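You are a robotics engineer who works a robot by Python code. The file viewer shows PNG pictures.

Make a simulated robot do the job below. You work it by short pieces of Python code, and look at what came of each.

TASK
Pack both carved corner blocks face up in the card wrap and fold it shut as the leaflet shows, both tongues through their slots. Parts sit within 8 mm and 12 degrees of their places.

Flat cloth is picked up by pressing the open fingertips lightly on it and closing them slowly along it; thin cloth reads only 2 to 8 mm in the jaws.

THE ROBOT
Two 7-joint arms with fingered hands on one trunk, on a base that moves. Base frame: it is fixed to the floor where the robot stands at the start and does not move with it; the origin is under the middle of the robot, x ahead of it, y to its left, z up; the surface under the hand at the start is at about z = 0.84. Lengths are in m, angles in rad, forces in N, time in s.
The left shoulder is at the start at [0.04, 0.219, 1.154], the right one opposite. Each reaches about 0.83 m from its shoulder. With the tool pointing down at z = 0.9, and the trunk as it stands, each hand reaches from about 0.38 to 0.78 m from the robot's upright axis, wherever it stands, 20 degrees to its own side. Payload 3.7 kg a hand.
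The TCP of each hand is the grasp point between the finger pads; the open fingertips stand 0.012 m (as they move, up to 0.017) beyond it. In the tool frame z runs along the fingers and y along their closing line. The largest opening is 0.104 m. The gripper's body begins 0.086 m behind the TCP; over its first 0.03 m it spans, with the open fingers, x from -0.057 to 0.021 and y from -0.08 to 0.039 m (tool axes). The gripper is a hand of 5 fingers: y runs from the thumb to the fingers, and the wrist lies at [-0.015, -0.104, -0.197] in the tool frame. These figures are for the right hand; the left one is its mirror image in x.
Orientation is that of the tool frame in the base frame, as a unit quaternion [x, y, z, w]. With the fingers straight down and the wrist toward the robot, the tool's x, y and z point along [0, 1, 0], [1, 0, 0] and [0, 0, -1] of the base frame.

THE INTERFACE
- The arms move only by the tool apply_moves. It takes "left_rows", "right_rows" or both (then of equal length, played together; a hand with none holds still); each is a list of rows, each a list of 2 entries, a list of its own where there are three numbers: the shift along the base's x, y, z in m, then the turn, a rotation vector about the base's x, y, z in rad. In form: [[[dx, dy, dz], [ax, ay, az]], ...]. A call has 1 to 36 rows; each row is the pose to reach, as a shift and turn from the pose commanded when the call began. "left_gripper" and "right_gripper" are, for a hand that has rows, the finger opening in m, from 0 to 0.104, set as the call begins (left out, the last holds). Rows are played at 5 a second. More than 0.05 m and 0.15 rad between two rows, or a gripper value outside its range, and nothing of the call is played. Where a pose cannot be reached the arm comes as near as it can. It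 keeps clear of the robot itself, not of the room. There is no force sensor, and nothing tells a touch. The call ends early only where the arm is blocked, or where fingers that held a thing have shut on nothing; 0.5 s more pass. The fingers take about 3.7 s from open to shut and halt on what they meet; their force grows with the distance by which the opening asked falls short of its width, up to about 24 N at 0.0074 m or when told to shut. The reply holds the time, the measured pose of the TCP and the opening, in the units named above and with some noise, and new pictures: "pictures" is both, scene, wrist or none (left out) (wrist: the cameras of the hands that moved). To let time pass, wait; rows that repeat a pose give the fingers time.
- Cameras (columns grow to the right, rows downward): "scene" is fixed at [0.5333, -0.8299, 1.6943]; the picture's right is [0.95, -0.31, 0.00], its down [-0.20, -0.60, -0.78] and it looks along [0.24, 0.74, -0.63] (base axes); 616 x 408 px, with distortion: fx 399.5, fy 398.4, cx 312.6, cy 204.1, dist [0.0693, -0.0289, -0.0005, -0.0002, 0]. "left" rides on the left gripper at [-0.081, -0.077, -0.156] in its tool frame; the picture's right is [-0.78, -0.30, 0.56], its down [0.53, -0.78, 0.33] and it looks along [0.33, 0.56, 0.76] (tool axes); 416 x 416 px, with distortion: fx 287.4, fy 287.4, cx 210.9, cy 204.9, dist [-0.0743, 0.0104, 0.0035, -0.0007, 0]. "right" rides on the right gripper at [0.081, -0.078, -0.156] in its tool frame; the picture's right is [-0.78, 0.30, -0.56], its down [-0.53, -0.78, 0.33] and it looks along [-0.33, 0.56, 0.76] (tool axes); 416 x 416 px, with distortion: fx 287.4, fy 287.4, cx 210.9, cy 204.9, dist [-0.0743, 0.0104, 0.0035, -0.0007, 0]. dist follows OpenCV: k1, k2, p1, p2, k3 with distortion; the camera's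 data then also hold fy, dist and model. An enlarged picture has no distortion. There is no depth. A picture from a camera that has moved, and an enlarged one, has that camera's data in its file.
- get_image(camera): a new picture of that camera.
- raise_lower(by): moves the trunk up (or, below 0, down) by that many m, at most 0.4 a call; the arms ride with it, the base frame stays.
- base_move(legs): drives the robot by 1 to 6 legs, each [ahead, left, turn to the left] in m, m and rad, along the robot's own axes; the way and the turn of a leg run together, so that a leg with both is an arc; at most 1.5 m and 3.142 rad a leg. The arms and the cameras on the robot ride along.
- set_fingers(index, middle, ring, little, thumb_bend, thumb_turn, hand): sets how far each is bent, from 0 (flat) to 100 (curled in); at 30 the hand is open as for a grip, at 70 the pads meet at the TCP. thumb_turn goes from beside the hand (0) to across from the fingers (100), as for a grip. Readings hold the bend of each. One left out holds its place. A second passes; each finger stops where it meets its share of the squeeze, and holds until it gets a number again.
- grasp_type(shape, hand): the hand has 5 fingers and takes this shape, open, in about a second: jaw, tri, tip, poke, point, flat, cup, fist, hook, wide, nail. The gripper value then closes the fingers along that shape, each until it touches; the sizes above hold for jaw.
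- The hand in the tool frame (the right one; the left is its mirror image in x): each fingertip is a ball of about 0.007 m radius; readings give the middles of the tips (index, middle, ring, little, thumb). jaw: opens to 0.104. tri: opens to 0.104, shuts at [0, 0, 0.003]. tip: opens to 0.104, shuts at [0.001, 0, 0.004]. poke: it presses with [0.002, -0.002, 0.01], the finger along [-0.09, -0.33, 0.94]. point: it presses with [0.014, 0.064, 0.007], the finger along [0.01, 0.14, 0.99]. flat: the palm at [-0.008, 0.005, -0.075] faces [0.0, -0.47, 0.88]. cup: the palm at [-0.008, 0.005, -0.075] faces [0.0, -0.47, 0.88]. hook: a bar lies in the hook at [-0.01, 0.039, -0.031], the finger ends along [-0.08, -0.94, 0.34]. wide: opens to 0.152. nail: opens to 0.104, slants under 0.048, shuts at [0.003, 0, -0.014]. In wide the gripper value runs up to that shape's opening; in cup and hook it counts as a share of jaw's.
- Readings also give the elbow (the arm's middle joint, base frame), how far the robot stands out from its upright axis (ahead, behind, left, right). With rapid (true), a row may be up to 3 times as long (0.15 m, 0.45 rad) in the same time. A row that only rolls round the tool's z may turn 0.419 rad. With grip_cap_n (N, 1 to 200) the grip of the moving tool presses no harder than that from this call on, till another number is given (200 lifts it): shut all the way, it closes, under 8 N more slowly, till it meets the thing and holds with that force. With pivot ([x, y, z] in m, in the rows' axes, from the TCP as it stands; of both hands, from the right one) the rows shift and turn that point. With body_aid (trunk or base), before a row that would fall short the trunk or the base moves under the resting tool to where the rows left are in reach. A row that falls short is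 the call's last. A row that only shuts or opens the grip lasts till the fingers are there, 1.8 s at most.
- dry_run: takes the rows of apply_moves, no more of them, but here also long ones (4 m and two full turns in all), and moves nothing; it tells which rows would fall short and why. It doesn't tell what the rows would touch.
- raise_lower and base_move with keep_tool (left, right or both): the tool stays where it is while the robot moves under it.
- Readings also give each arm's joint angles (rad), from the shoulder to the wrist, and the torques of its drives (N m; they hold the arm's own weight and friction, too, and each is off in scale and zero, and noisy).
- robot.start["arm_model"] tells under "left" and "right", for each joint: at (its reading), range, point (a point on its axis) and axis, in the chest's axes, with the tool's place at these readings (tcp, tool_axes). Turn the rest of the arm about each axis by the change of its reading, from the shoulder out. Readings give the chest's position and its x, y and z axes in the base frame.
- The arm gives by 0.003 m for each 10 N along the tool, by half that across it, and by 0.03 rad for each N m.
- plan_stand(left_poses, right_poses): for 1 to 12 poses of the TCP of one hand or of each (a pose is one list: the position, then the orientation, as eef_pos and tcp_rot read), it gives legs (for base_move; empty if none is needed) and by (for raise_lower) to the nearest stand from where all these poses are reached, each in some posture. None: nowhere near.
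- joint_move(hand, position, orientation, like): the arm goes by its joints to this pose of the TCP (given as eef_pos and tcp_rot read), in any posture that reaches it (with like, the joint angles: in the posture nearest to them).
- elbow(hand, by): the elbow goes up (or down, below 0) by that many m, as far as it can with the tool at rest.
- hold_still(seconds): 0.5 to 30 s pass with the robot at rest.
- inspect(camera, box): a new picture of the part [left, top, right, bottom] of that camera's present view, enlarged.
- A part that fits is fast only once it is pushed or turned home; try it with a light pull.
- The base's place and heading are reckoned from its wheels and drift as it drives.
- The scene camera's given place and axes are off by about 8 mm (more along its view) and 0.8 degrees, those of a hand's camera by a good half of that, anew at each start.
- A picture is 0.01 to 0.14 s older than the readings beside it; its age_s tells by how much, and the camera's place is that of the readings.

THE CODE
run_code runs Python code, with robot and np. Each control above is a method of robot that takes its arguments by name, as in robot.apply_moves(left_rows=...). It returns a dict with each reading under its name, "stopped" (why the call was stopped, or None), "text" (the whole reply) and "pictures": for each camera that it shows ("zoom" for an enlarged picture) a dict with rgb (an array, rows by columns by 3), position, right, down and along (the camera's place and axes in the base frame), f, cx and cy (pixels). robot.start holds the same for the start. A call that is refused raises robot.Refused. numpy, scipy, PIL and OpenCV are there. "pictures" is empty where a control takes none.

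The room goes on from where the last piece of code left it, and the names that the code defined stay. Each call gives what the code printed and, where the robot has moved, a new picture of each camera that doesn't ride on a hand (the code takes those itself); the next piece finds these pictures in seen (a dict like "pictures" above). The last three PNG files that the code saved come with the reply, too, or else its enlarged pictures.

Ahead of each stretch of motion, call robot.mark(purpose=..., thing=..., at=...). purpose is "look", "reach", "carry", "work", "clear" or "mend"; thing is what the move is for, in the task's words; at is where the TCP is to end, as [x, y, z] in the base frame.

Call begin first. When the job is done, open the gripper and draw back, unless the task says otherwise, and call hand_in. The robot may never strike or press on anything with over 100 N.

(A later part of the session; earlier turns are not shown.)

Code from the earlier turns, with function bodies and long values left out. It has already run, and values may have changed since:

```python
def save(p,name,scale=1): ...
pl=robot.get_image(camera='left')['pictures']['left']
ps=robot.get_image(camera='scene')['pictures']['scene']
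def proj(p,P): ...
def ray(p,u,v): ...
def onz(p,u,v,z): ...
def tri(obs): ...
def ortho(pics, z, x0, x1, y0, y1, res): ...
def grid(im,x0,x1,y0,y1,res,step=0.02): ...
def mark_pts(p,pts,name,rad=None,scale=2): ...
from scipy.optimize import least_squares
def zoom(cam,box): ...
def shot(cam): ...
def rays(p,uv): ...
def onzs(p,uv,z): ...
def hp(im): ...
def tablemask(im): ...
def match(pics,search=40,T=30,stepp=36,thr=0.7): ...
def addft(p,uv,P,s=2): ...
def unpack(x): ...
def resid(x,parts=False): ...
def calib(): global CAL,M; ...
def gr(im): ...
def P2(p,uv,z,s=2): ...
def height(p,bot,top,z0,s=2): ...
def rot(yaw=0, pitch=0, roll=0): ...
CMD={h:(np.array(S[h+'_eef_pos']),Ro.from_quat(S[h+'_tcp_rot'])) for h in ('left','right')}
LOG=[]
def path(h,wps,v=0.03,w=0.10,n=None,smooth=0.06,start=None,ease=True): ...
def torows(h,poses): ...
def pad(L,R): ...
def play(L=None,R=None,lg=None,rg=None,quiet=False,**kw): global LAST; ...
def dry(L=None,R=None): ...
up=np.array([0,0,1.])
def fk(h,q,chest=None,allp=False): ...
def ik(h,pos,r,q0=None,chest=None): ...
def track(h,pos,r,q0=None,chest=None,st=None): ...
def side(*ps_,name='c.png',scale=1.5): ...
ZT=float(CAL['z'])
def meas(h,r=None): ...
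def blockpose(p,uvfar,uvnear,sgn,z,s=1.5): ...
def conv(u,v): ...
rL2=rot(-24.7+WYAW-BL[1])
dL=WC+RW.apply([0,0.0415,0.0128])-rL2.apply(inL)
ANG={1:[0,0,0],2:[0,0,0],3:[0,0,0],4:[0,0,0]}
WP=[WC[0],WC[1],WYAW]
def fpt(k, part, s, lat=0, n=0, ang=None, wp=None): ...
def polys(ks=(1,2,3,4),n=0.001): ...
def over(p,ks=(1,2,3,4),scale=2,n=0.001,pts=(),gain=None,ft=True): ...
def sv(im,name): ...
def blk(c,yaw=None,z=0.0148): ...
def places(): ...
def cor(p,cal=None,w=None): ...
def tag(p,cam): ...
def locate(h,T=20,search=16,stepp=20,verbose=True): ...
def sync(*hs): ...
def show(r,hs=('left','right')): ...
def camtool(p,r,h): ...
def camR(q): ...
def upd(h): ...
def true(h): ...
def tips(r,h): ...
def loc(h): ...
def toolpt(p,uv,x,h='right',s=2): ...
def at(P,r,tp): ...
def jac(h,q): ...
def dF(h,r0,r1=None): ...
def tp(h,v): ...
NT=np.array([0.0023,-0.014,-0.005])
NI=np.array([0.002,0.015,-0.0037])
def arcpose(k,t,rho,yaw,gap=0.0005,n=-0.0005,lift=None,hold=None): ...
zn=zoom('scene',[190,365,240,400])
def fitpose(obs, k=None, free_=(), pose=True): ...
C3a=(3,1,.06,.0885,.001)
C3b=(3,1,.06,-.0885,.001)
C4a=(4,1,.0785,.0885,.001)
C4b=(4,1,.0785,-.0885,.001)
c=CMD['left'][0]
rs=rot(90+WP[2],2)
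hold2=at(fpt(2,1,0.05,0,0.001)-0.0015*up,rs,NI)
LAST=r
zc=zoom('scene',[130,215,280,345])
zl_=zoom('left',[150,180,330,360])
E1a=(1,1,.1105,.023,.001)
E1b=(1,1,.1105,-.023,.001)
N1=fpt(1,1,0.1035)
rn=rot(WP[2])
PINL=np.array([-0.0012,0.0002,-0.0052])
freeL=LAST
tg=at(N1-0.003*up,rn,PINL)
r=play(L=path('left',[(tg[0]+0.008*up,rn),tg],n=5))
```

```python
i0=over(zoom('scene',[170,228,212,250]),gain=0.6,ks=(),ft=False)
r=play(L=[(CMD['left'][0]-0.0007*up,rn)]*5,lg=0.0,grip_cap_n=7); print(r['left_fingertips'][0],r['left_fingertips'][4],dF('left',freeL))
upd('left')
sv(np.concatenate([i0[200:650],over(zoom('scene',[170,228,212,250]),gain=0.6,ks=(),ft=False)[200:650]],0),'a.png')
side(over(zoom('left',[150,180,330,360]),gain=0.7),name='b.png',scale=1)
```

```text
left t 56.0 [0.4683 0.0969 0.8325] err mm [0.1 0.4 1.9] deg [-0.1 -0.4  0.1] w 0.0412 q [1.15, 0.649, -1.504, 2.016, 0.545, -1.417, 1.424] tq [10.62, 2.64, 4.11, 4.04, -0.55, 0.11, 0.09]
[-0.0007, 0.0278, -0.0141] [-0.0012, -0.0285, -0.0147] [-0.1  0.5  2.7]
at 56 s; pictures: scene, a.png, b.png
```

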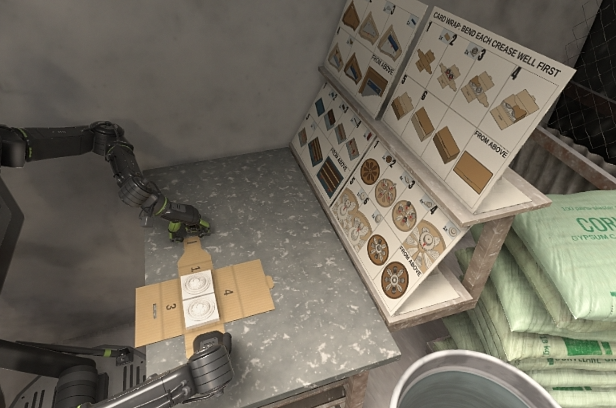

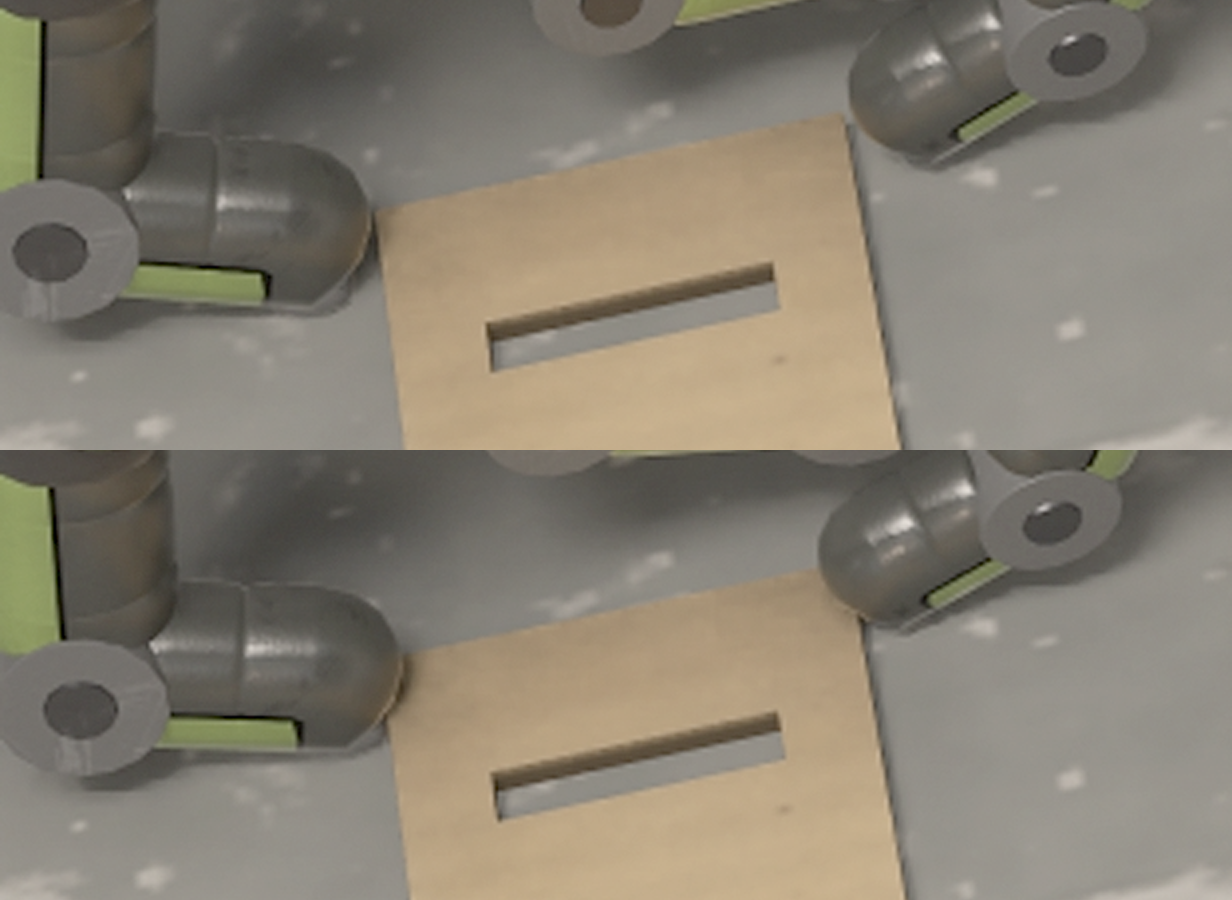

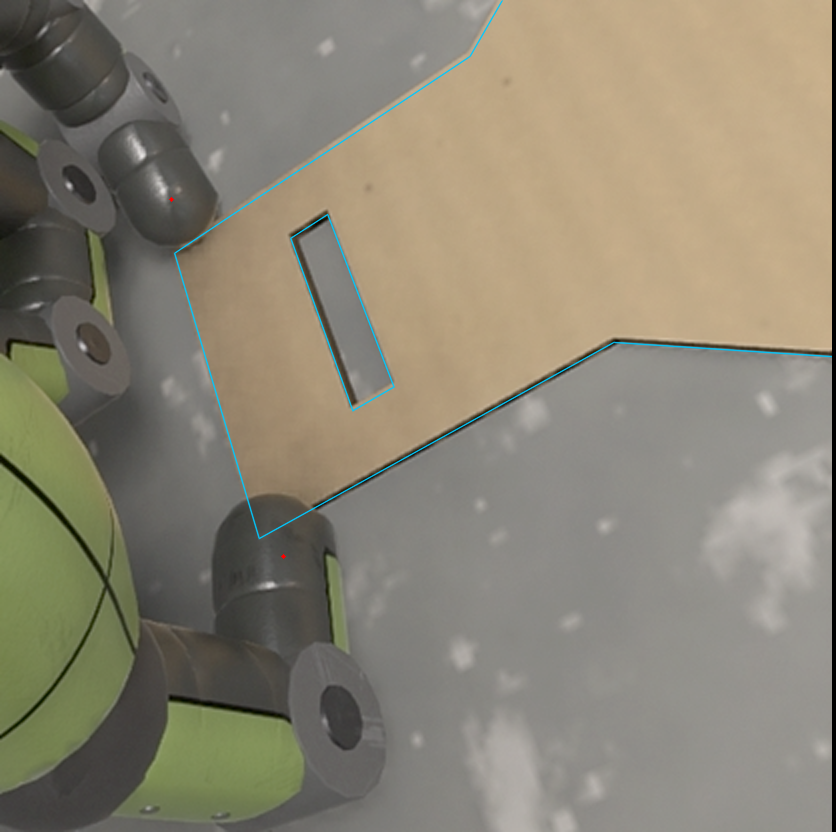

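```python
SP1=0.1035
def f1pose(a,b,roll,s=None): return at(fpt(1,1,s or SP1,ang=[a,b,0]),rot(WP[2],0,roll),PINL)
def interp(keys,n):
    keys=np.array(keys,float); return [np.array([np.interp(t,np.arange(len(keys)),keys[:,j]) for j in range(keys.shape[1])]) for t in np.linspace(0,len(keys)-1,n+1)[1:]]
dry(L=[f1pose(*k) for k in interp([(0,0,0),(12,15,20),(25,60,35),(25,100,35),(25,140,30),(115,65,25)],25)])
robot.mark(purpose='work',thing='flap 1',at=f1pose(90,90,25)[0].tolist())
r=play(L=[f1pose(*k) for k in [(0.5,0.5,0),(2,2,2),(4,4.5,6),(7,8,11),(10,12,16),(12,15,20)]]); print(r['left_fingertips'][0],r['left_fingertips'][4],dF('left',freeL))
upd('left'); ANG[1]=[12,15,0]
sv(over(zoom('scene',[150,210,250,285]),gain=0.6),'a.png')
side(over(zoom('left',[150,150,416,416]),gain=0.7),name='b.png',scale=1)
```

```text
left hand would fall short: row 24, 25 (row 24: joint 2 at its end (1 is at the shoulder); short by 0.012 m and 0.017 rad; no clear posture reaches the last pose from here; it does with the base -0.071 m ahead and -0.071 to the left; it does with the tool turned by [-0.192, -0.175, -0.07] rad about the base axes; with body_aid the robot looks for a place from which the rows are in reach)
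left fingertips at the last pose, as now bent (base frame): [[0.497, -0.169, 0.883], [0.466, -0.178, 0.924], [0.464, -0.166, 0.937], [0.464, -0.158, 0.947], [0.442, -0.17, 0.884]]
left t 57.7 [0.4679 0.0883 0.8888] err mm [-0.3  2.2 -1.2] deg [-0.  -0.3  0.2] w 0.04 q [1.337, 0.408, -1.553, 1.944, 0.654, -1.829, 1.325] tq [12.69, 1.67, 5.04, 4.03, -0.78, -0.03, 0.17]
[-0.0011, 0.0264, -0.0131] [-0.001, -0.028, -0.0142] [ 0.7  0.2 -1.4]
at 58 s; pictures: scene, a.png, b.png
```

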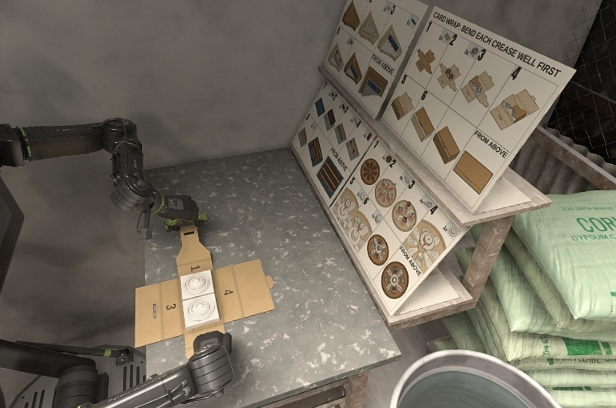

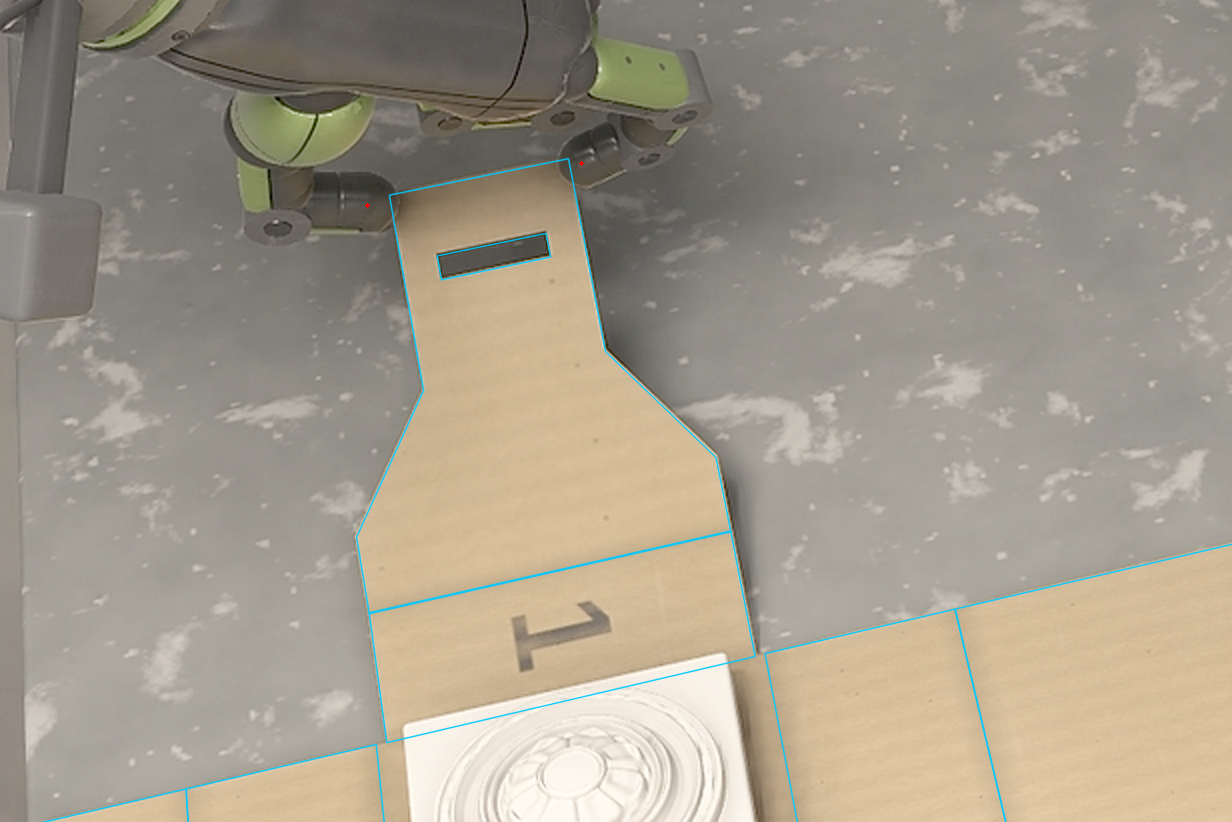

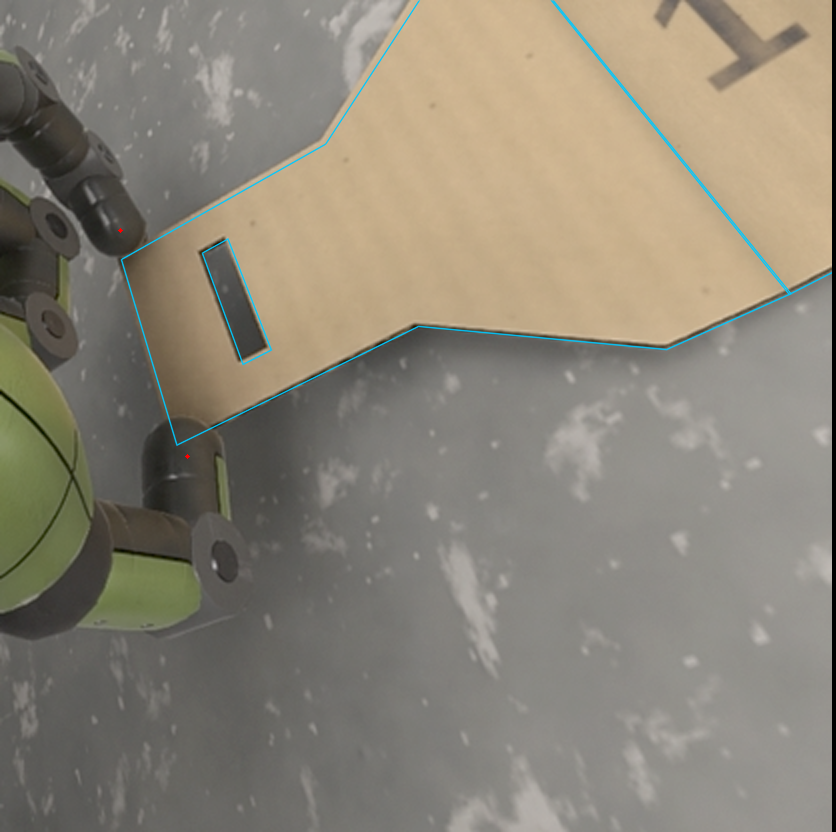

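```python
r=play(L=[f1pose(*k) for k in interp([(12,15,20),(20,45,25),(22,75,25),(22,100,22)],12)]); print(r['left_fingertips'][0],r['left_fingertips'][4])
upd('left'); ANG[1]=[22,100,0]
sv(over(zoom('scene',[130,200,280,330]),gain=0.6),'a.png')
side(over(zoom('left',[130,150,396,416]),gain=0.7),over(zoom('right',[130,0,330,200]),gain=0.7),name='b.png',scale=1)
```

```text
STOPPED stopped in row 12 (left hand): the held thing left the tool; the commanded pose is now the measured one t: 60.9
left_eef_pos: [0.4698, -0.0621, 0.9382]
left_tcp_rot: [0.693, 0.695, 0.136, -0.136]
left_width: 0.0158
left_shape: nail
left_bend: [74.0, 93.0, 95.0, 96.0, 50.0, 100.0]
left_fingertips: [[-0.0028, 0.0133, -0.0137], [0.0083, -0.0036, -0.0466], [0.0256, -0.0067, -0.0566], [0.036, -0.0084, -0.0605], [-0.0023, -0.0157, -0.0148]]
left_joint angles: [1.574, -0.087, -1.66, 1.524, 0.922, -1.833, 1.424]
left_joint torques: [13.83, 2.35, 4.97, 2.42, -0.81, -0.45, 0.15]
left_elbow: [0.3538, 0.1729, 1.1546]
right_eef_pos: [0.4738, -0.3291, 0.8357]
right_tcp_rot: [-0.002, 1.0, 0.016, 0.001]
right_width: 0.0256
right_shape: nail
right_bend: [71.0, 93.0, 95.0, 96.0, 50.0, 100.0]
right_fingertips: [[0.0012, 0.0199, -0.0125], [-0.0091, -0.0042, -0.0468], [-0.0255, -0.0074, -0.0547], [-0.0374, -0.0082, -0.0615], [0.0028, -0.0222, -0.0148]]
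right_joint angles: [0.852, 0.967, -0.826, 1.297, 1.838, -1.463, -1.435]
right_joint torques: [7.5, 4.88, 3.35, 2.66, 0.57, 0.33, -0.08]
right_elbow: [0.193, -0.4719, 1.0365]
left joints allow a turn about the tool's z of: [2.443, -0.698]
trunk travel left (down, up): [-0.393, 0.079]
robot x, y, heading: [-0.0012, 0.0011, 0.002]
stands out: [0.534, 0.348, 0.275, 0.547]
chest position: [0.0016, -0.0022, 1.1549]
chest axes: [[1.0, 0.0, -0.0021], [0.0, 1.0, 0.0021], [0.0021, -0.0021, 1.0]]
stopped in row 12 (left hand): the held thing left the tool; the commanded pose is now the measured one
left t 60.9 [ 0.4703 -0.0619  0.9374] err mm [1.4 0.9 0.2] deg [ 0.4 -0.3 -0. ] w 0.0158 q [1.574, -0.087, -1.66, 1.524, 0.922, -1.833, 1.424] tq [13.83, 2.35, 4.97, 2.42, -0.81, -0.45, 0.15]
[-0.0028, 0.0133, -0.0137] [-0.0023, -0.0157, -0.0148]
at 61 s; pictures: scene, a.png, b.png
```

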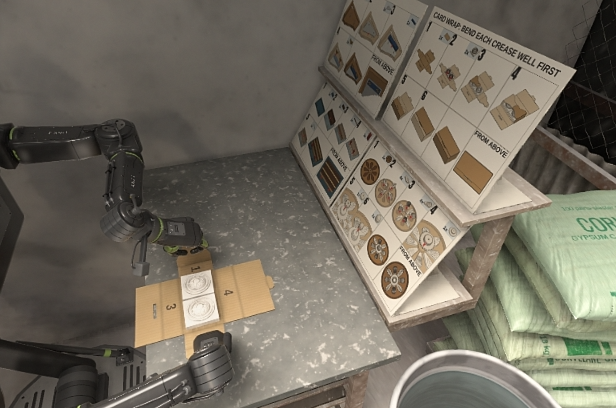

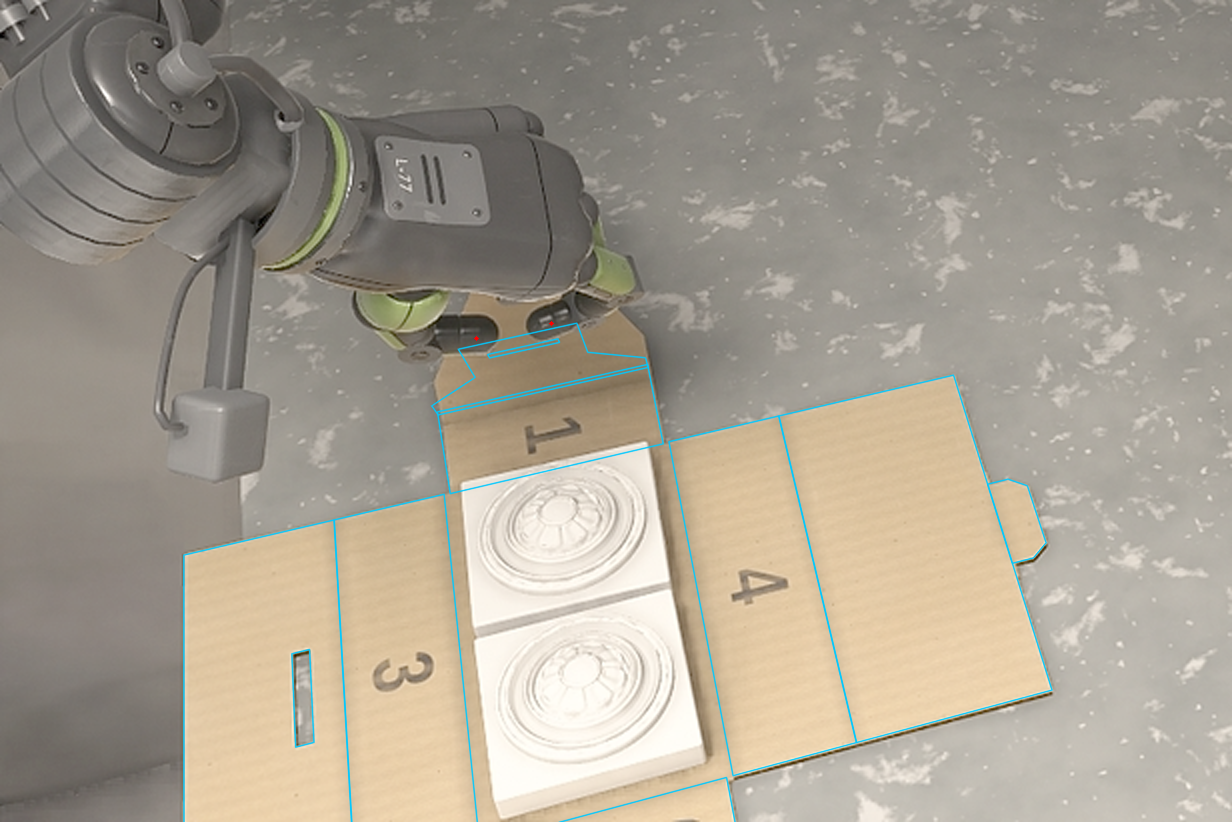

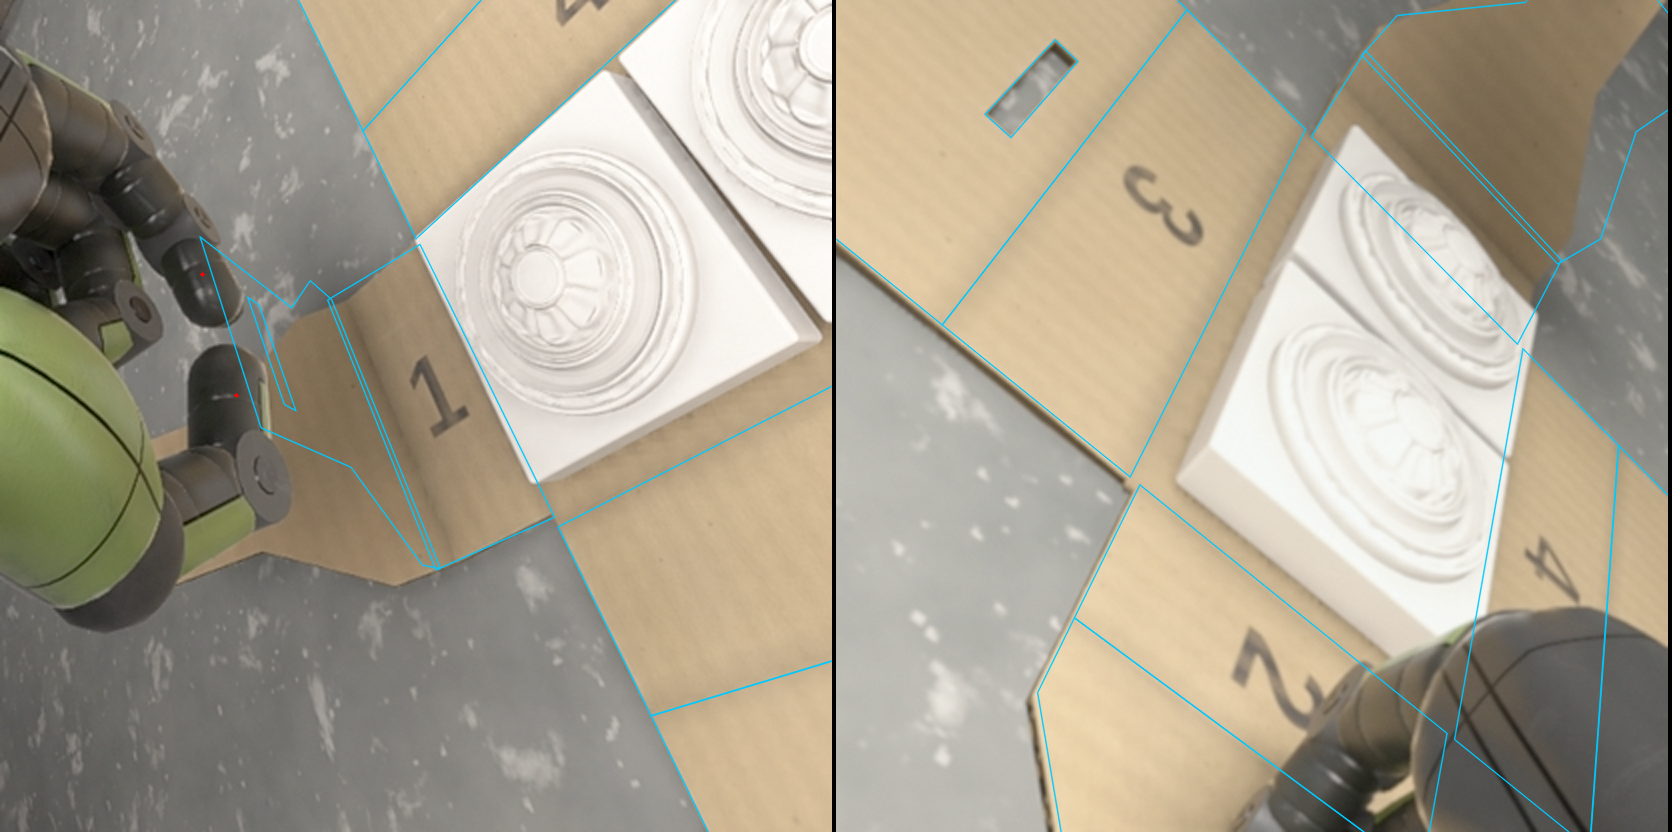

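```python
def play(L=None,R=None,lg=None,rg=None,quiet=False,**kw):
    global LAST
    d,n=pad(L,R)
    for i in range(0,n,36):
        a={h+'_rows':torows(h,x[i:i+36]) for h,x in d.items()}
        if i==0:
            if lg is not None: a['left_gripper']=lg
            if rg is not None: a['right_gripper']=rg
        r=robot.apply_moves(**a,**kw); LAST=r; LOG.append(r)
        for h,x in d.items(): CMD[h]=x[i:i+36][-1]
        if r['stopped']:
            print('STOPPED',r['stopped'])
            if 'measured one' in r['stopped']:
                for h in d: CMD[h]=true(h)
            break
    if not quiet: show(r,d.keys())
    return r
loc('left'); CMD['left']=true('left')
zl_=zoom('left',[130,150,396,416]); zc=zoom('scene',[130,200,280,330])
fitpose([(zl_,(397,582),(1,1,.0205,-.045,.001)),(zl_,(264,550),(1,1,.0553,-.023,.001)),(zl_,(287,321),(1,1,.0205,.045,.001)),(zc,(435,381),(1,1,.0205,-.045,.001)),(zc,(644,338),(1,1,.0205,.045,.001))],1,(0,1),pose=False)
side(over(zl_,gain=0.7),over(zoom('right',[220,0,360,100]),gain=0.7),name='b.png',scale=1)
```

```text
left locate n 249 mm [ 0.5 -0.1 -1. ] deg [-0.11 -0.07 -0.08] med res 0.06
left t 60.9 [ 0.4689 -0.0619  0.9376] err mm [0.  0.9 0.4] deg [ 0.3 -0.2 -0. ] w 0.0158 q [1.574, -0.087, -1.66, 1.524, 0.922, -1.833, 1.424] tq [13.83, 2.35, 4.97, 2.42, -0.81, -0.45, 0.15]
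 tips [[0.4822, -0.0696, 0.9493], [0.4532, -0.0697, 0.9503]]
WP [ 0.4694 -0.1347  0.2575] ang [ 3.  52.1  0. ] res [-0.5  1.4 -1.2 -0.3  3.1 -0.3 -1.   0.4 -1.1 -1.2]
at 61 s; pictures: b.png
```

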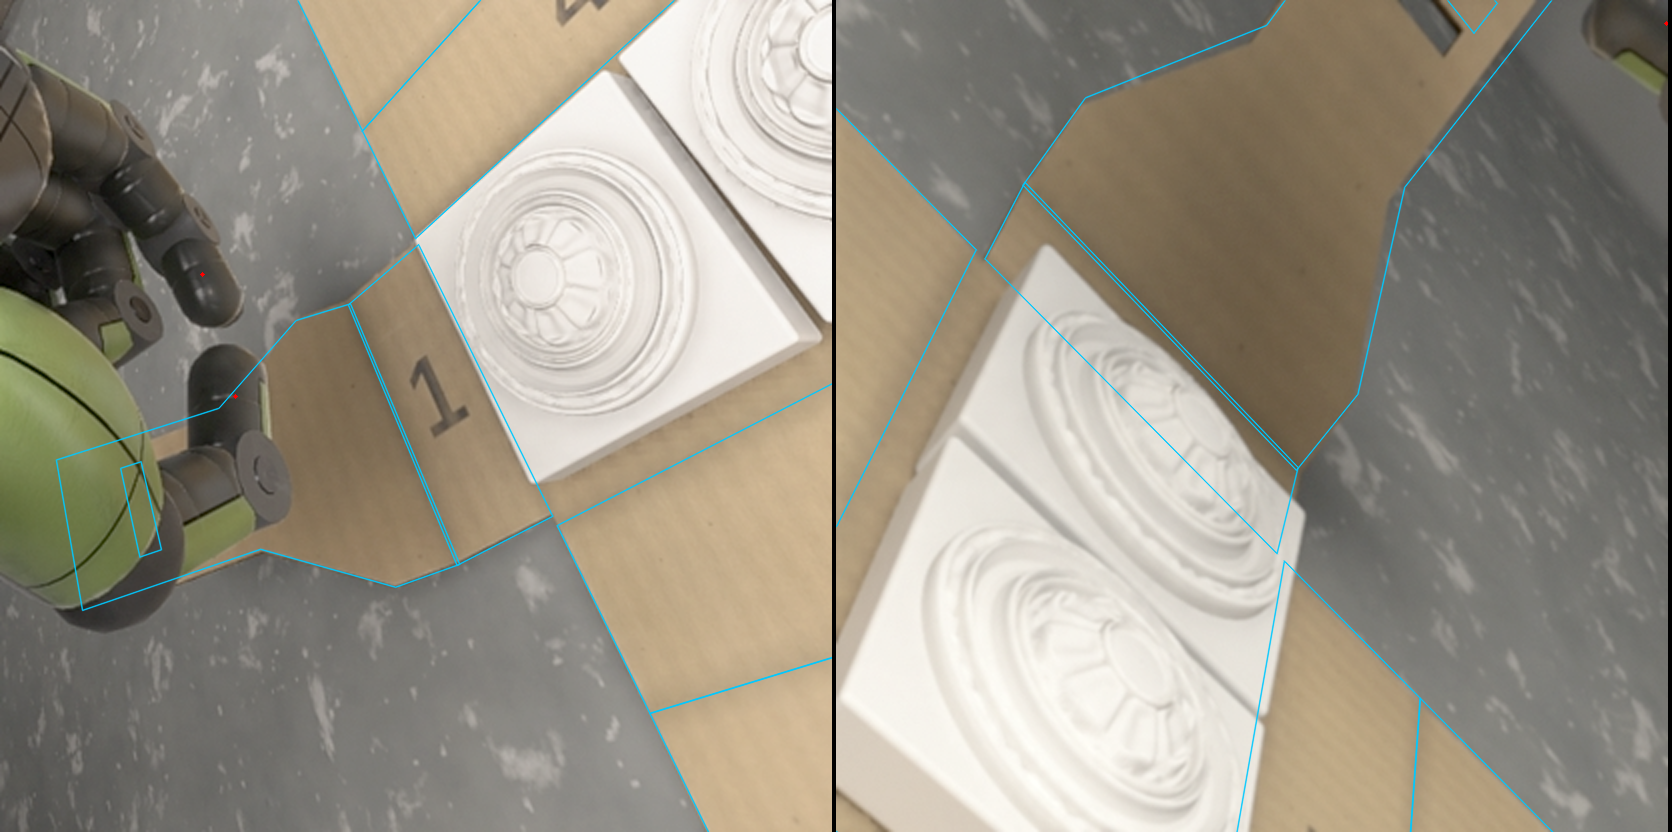

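```python
zr_=zoom('right',[220,0,360,100]); locate('right',stepp=28); upd('right')
fitpose([(zl_,(397,582),(1,1,.0205,-.045,.001)),(zl_,(264,550),(1,1,.0553,-.023,.001)),(zr_,(1251-836,41),(1,1,.0553,-.023,.001)),(zr_,(1389-836,201),(1,1,.0553,.023,.001)),(zr_,(1445-836,55),(1,1,.0842,.0139,.001)),(zc,(435,381),(1,1,.0205,-.045,.001))],1,(0,1),pose=False)
print(fpt(1,1,.1105))
PTL=np.array([-0.014,0.063,0.0]); RB=0.008
rp=rot(-80,28)
def push(k,part,d,a,b,r,tpv,lat=0,gap=0,t=0): return at(fpt(k,part,d,lat,-RB-gap,ang=[a,b,t]),r,tpv)
keys=[(0.092,3,44,0.008),(0.080,10,55,0),(0.060,17,70,0),(0.046,15,90,0),(0.038,8,112,0),(0.034,3,135,0)]
pp=[push(1,1,d,a,b,rp,PTL,gap=g) for d,a,b,g in keys]
for p in pp: print(p[0]+rp.apply(PTL),p[0])
st=pp[0][0]
app=path('left',[(np.array([0.46,0.03,0.985]),rot(-25,5,10)),(st+[0,0.045,0.06],rot(-70,24)),(st+[0,0.035,0.012],rp),pp[0]],smooth=0.04)
print(len(app)); dry(L=app+pp)
for p,r_ in app: print((p+r_.apply(PTL)).round(3),(p+r_.apply([0,0.01,-0.012])).round(3))
```

```text
right locate n 371 mm [ 4.3 -0.5 -0.7] deg [ 0.07 -0.14  0.07] med res 0.26
WP [ 0.4694 -0.1347  0.2575] ang [ 1.1 48.2  0. ] res [ 0.1  1.6  0.2  0.6 -0.4 -0.1 -0.8 -0.4  0.3 -0.6 -0.6  0.8]
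[0.4685 0.0639 0.924 ]
[0.4685 0.0662 0.8979] [0.4727 0.1234 0.8684]
[0.4687 0.0323 0.9153] [0.4728 0.0895 0.8857]
[0.4688 0.0013 0.9102] [0.473  0.0585 0.8806]
[ 0.4689 -0.0137  0.8959] [0.473  0.0435 0.8663]
[ 0.4689 -0.0207  0.8818] [0.4731 0.0366 0.8522]
[ 0.469  -0.0282  0.8703] [0.4731 0.029  0.8407]
22
every row is in reach
left fingertips at the last pose, as now bent (base frame): [[0.469, 0.028, 0.857], [0.478, 0.055, 0.881], [0.492, 0.065, 0.888], [0.503, 0.07, 0.892], [0.468, 0.045, 0.849]]
[ 0.532 -0.073  0.934] [ 0.479 -0.064  0.95 ]
[ 0.531 -0.069  0.937] [ 0.478 -0.059  0.953]
[ 0.529 -0.063  0.943] [ 0.477 -0.049  0.958]
[ 0.526 -0.053  0.951] [ 0.475 -0.035  0.966]
[ 0.522 -0.041  0.961] [ 0.473 -0.019  0.975]
[ 0.518 -0.029  0.972] [ 0.471 -0.002  0.984]
[ 0.513 -0.016  0.981] [0.469 0.015 0.992]
[ 0.51  -0.005  0.984] [0.468 0.032 0.993]
[0.507 0.007 0.982] [0.468 0.047 0.989]
[0.504 0.019 0.978] [0.469 0.062 0.983]
[0.501 0.031 0.974] [0.47  0.077 0.977]
[0.497 0.044 0.971] [0.47  0.093 0.971]
[0.494 0.057 0.967] [0.471 0.108 0.965]
[0.49  0.071 0.964] [0.472 0.124 0.959]
[0.486 0.085 0.96 ] [0.473 0.139 0.953]
[0.482 0.098 0.955] [0.473 0.153 0.946]
[0.477 0.105 0.943] [0.474 0.16  0.931]
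[0.472 0.101 0.924] [0.473 0.156 0.911]
[0.469 0.091 0.91 ] [0.473 0.145 0.896]
[0.469 0.078 0.903] [0.473 0.132 0.889]
[0.469 0.069 0.899] [0.473 0.123 0.885]
[0.469 0.066 0.898] [0.473 0.12  0.884]
at 61 s; pictures: scene, 235_zoom.png, 236_zoom.png, 237_zoom.png
```

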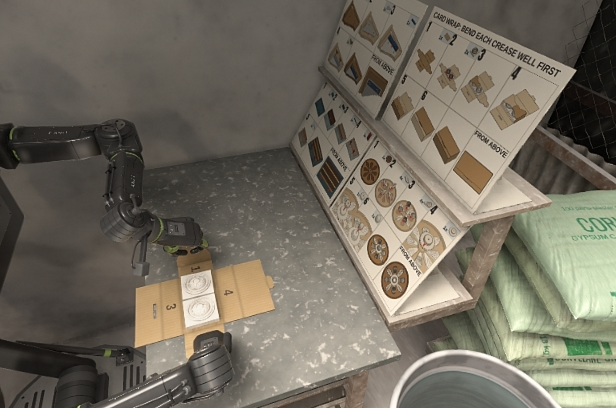

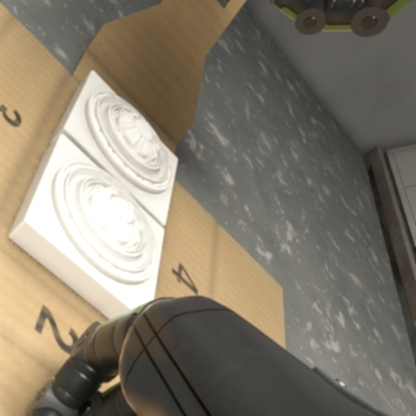

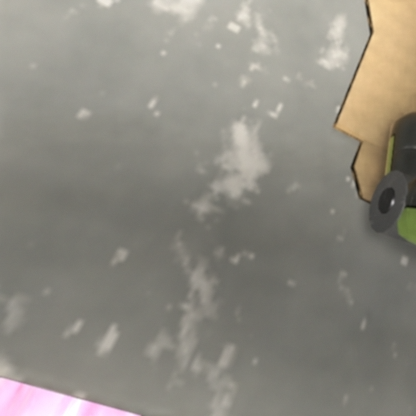

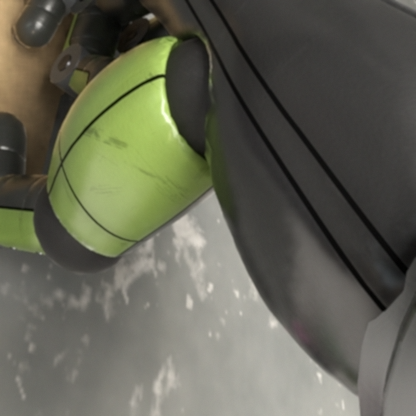

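```python
def rP(roll,yaw=-10,pitch=8): return rot(yaw,pitch,roll)
keys=[(0.094,1,48,0.008,-42),(0.082,10,56,0,-38),(0.062,16,71,0,-30),(0.047,14,91,0,-24),(0.038,8,112,0,-18),(0.033,2,136,0,-14)]
def kp(k): return push(1,1,k[0],k[1],k[2],rP(k[4]),PTL,gap=k[3])
st=kp(keys[0]); tip0=st[0]+st[1].apply(PTL)
app=path('left',[at([0.505,0.01,0.965],rot(-3,3,0),PTL),at(tip0+[0.005,0.03,0.05],rP(-32),PTL),at(tip0+[0,0.03,0.012],rP(-42),PTL),st],smooth=0.04)
print(len(app)); d=dry(L=app+[kp(k) for k in keys])
if 'every row' in d['text']:
    robot.mark(purpose='reach',thing='flap 1',at=st[0].tolist())
    r=robot.grasp_type(shape='point',hand='left'); LAST=r; LOG.append(r); print(r['left_fingertips'])
    r=play(L=app); loc('left'); print(r['left_fingertips'],tip0)
    sv(over(zoom('scene',[140,190,260,290]),gain=0.6),'a.png')
    side(over(zoom('left',[100,100,350,350]),gain=0.7),over(zoom('right',[220,0,360,100]),gain=0.7),name='b.png',scale=1)
```

```text
16
every row is in reach
left fingertips at the last pose, as now bent (base frame): [[0.415, -0.007, 0.872], [0.403, 0.016, 0.901], [0.402, 0.034, 0.905], [0.402, 0.046, 0.907], [0.396, -0.002, 0.871]]
[[-0.0143, 0.0637, -0.0008], [0.0094, -0.0082, -0.0519], [0.0263, -0.0112, -0.0568], [0.037, -0.0099, -0.0596], [-0.0196, 0.0315, -0.0256]]
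STOPPED stopped in row 12 (left hand): the arm was blocked; the commanded pose is now the measured one
left t 65.7 [0.4203 0.0844 0.9434] err mm [0. 0. 0.] deg [0. 0. 0.] w 0.0 q [1.297, 0.976, -1.443, 2.349, 0.73, -1.079, 1.543] tq [9.15, 5.22, 4.96, 3.17, -0.72, 0.51, 0.1]
left locate n 397 mm [ 0.  -1.2 -1.3] deg [-0.12 -0.15 -0.05] med res 0.06
left t 65.7 [0.4203 0.0853 0.9441] err mm [-0.   0.9  0.8] deg [0.  0.1 0. ] w 0.0 q [1.297, 0.976, -1.443, 2.349, 0.73, -1.079, 1.543] tq [9.15, 5.22, 4.96, 3.17, -0.72, 0.51, 0.1]
 tips [[0.4808, 0.0664, 0.9555], [0.4468, 0.0768, 0.9788]]
[[-0.0142, 0.0628, -0.0002], [0.0087, -0.0067, -0.0576], [0.0247, -0.0094, -0.0626], [0.0368, -0.01, -0.0671], [-0.0178, 0.0302, -0.0273]] [0.4685 0.0655 0.9007]
at 66 s; pictures: scene, a.png, b.png
```

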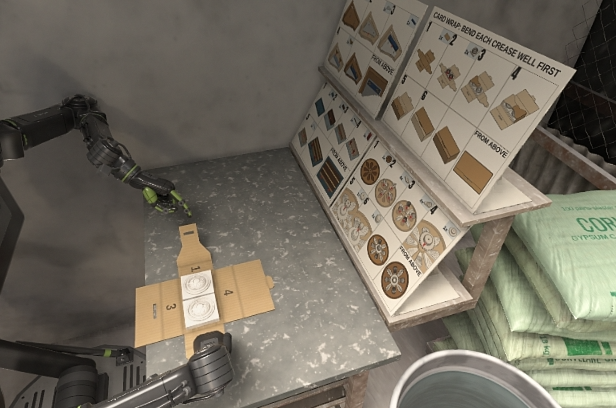

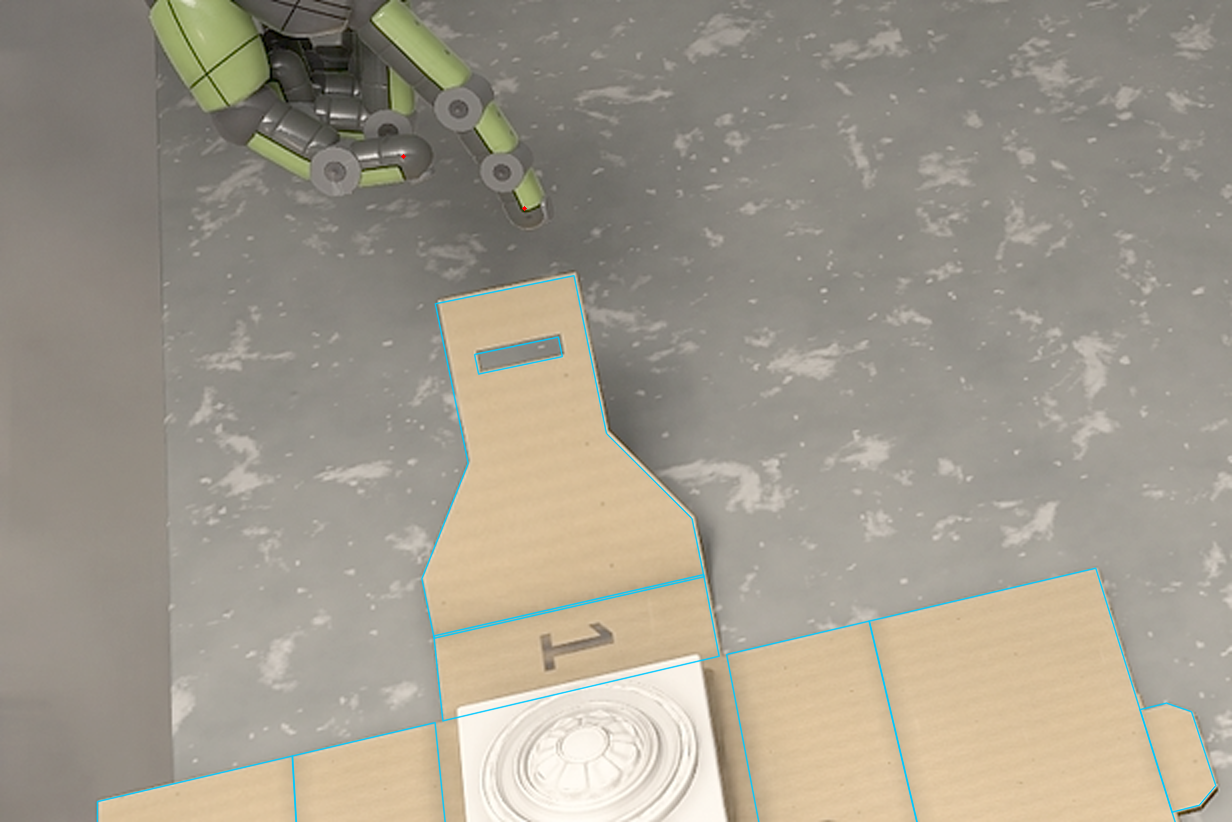

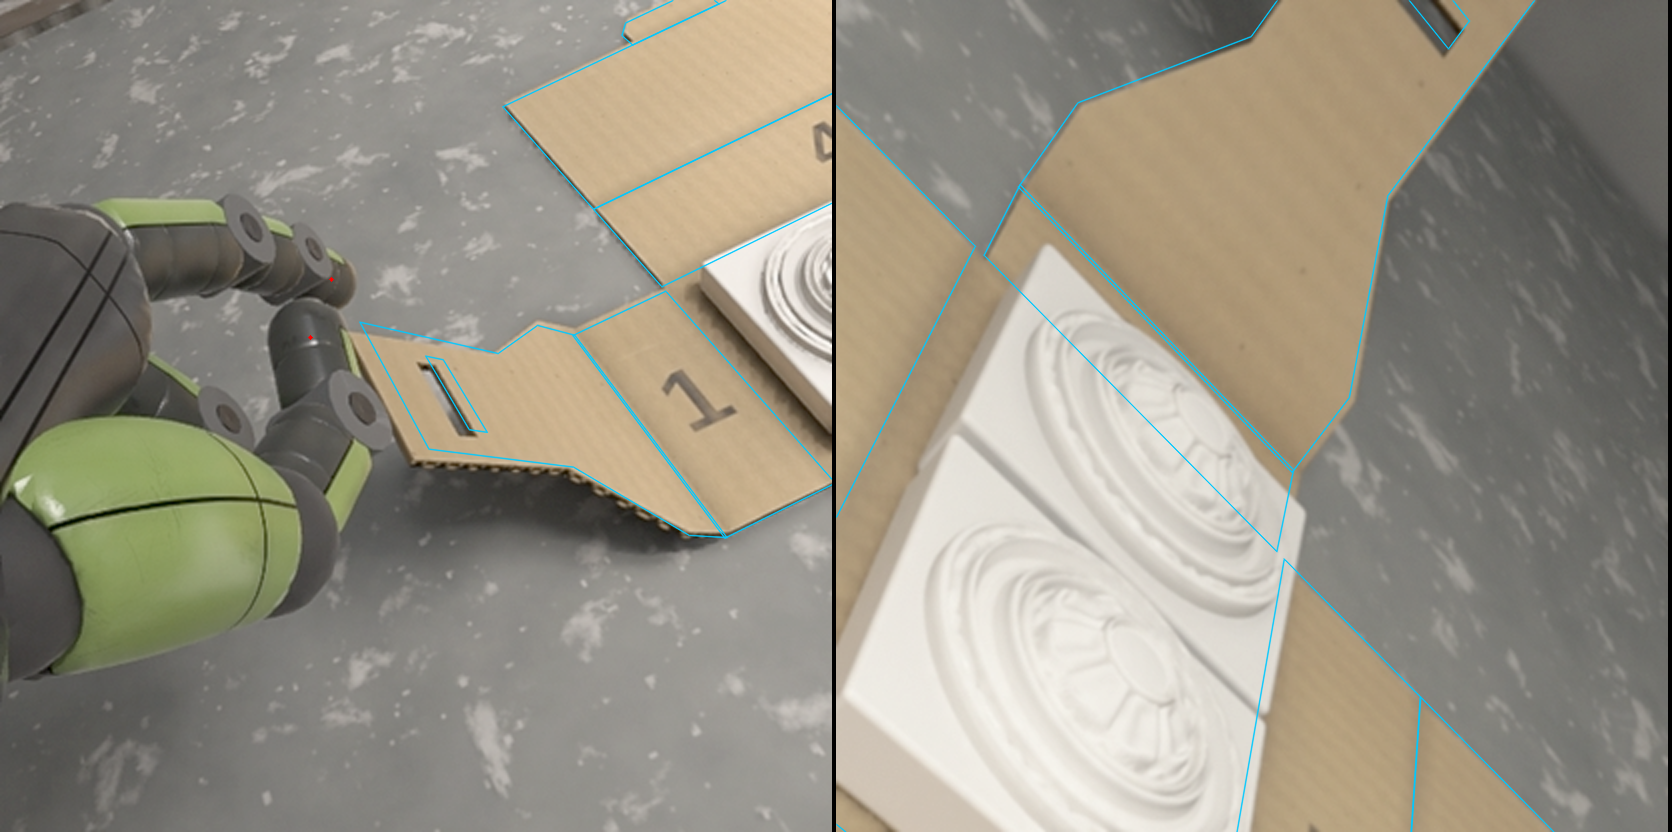

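```python
print(LAST['text'])
q=np.array(LAST['left_joint angles'])
for p,r_ in app[7:]:
    q,e,er=ik('left',p,r_,q); print(p.round(3),q.round(2),fk('left',q,allp=True)[2][3].round(3))
save(zoom('scene',[0,20,300,220]),'a.png',2); side(shot('left'),shot('right'),pl,name='b.png',scale=1.3)
print(P2(ps,(287,342),ZT),P2(ps,(583,293),ZT))
for uv in ((160,668),(265,648)): print(P2(ps,uv,0))
```

```text
t: 65.7
left_eef_pos: [0.4212, 0.0842, 0.944]
left_tcp_rot: [0.731, 0.652, -0.116, 0.165]
left_width: 0.0
left_shape: point
left_bend: [29.0, 100.0, 100.0, 100.0, 99.0, 87.0]
left_fingertips: [[-0.0142, 0.0628, -0.0002], [0.0087, -0.0067, -0.0576], [0.0247, -0.0094, -0.0626], [0.0368, -0.01, -0.0671], [-0.0178, 0.0302, -0.0273]]
left_joint angles: [1.297, 0.976, -1.443, 2.349, 0.73, -1.079, 1.543]
left_joint torques: [9.15, 5.22, 4.96, 3.17, -0.72, 0.51, 0.1]
left_elbow: [0.2288, 0.4672, 1.1034]
right_eef_pos: [0.472, -0.3292, 0.8351]
right_tcp_rot: [-0.003, 1.0, 0.016, 0.002]
right_width: 0.0261
right_shape: nail
right_bend: [71.0, 93.0, 95.0, 96.0, 50.0, 100.0]
right_fingertips: [[0.0012, 0.0199, -0.0125], [-0.0091, -0.0042, -0.0468], [-0.0255, -0.0074, -0.0547], [-0.0374, -0.0082, -0.0615], [0.0023, -0.0214, -0.0151]]
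right_joint angles: [0.852, 0.969, -0.824, 1.297, 1.84, -1.464, -1.435]
right_joint torques: [8.22, 4.67, 3.68, 2.6, 0.82, 0.14, -0.05]
right_elbow: [0.1902, -0.4705, 1.0376]
left joints allow a turn about the tool's z of: [0.698, -1.745]
trunk travel left (down, up): [-0.392, 0.08]
robot x, y, heading: [-0.0012, 0.001, 0.002]
stands out: [0.534, 0.349, 0.533, 0.547]
chest position: [0.0037, -0.0028, 1.1529]
chest axes: [[1.0, 0.0001, -0.0021], [-0.0001, 1.0, 0.0022], [0.0021, -0.0022, 1.0]]
stopped in row 12 (left hand): the arm was blocked; the commanded pose is now the measured one
[0.431 0.062 0.951] [ 1.4   0.76 -1.48  2.28  0.77 -1.36  1.57] [0.282 0.42  1.115]
[0.426 0.076 0.947] [ 1.35  0.88 -1.46  2.33  0.74 -1.2   1.56] [0.253 0.45  1.108]
[0.421 0.091 0.943] [ 1.29  1.01 -1.46  2.35  0.72 -1.03  1.54] [0.22  0.475 1.104]
[0.416 0.105 0.937] [ 1.23  1.13 -1.46  2.35  0.7  -0.84  1.53] [0.187 0.495 1.104]
[0.412 0.112 0.924] [ 1.15  1.2  -1.47  2.33  0.65 -0.66  1.55] [0.165 0.505 1.1  ]
[0.409 0.109 0.904] [ 1.04  1.21 -1.46  2.28  0.55 -0.52  1.63] [0.156 0.506 1.088]
[0.408 0.097 0.892] [ 0.97  1.16 -1.43  2.26  0.46 -0.51  1.69] [0.161 0.5   1.074]
[0.408 0.085 0.887] [ 0.94  1.12 -1.42  2.26  0.42 -0.54  1.72] [0.169 0.494 1.064]
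[0.408 0.081 0.885] [ 0.93  1.11 -1.42  2.25  0.4  -0.55  1.73] [0.172 0.491 1.061]
[0.339  0.5085 0.8386] [0.8979 0.5167 0.8386]
[-0.135   0.5282  0.    ]
[0.0896 0.5078 0.    ]
at 66 s; pictures: a.png, b.png
```

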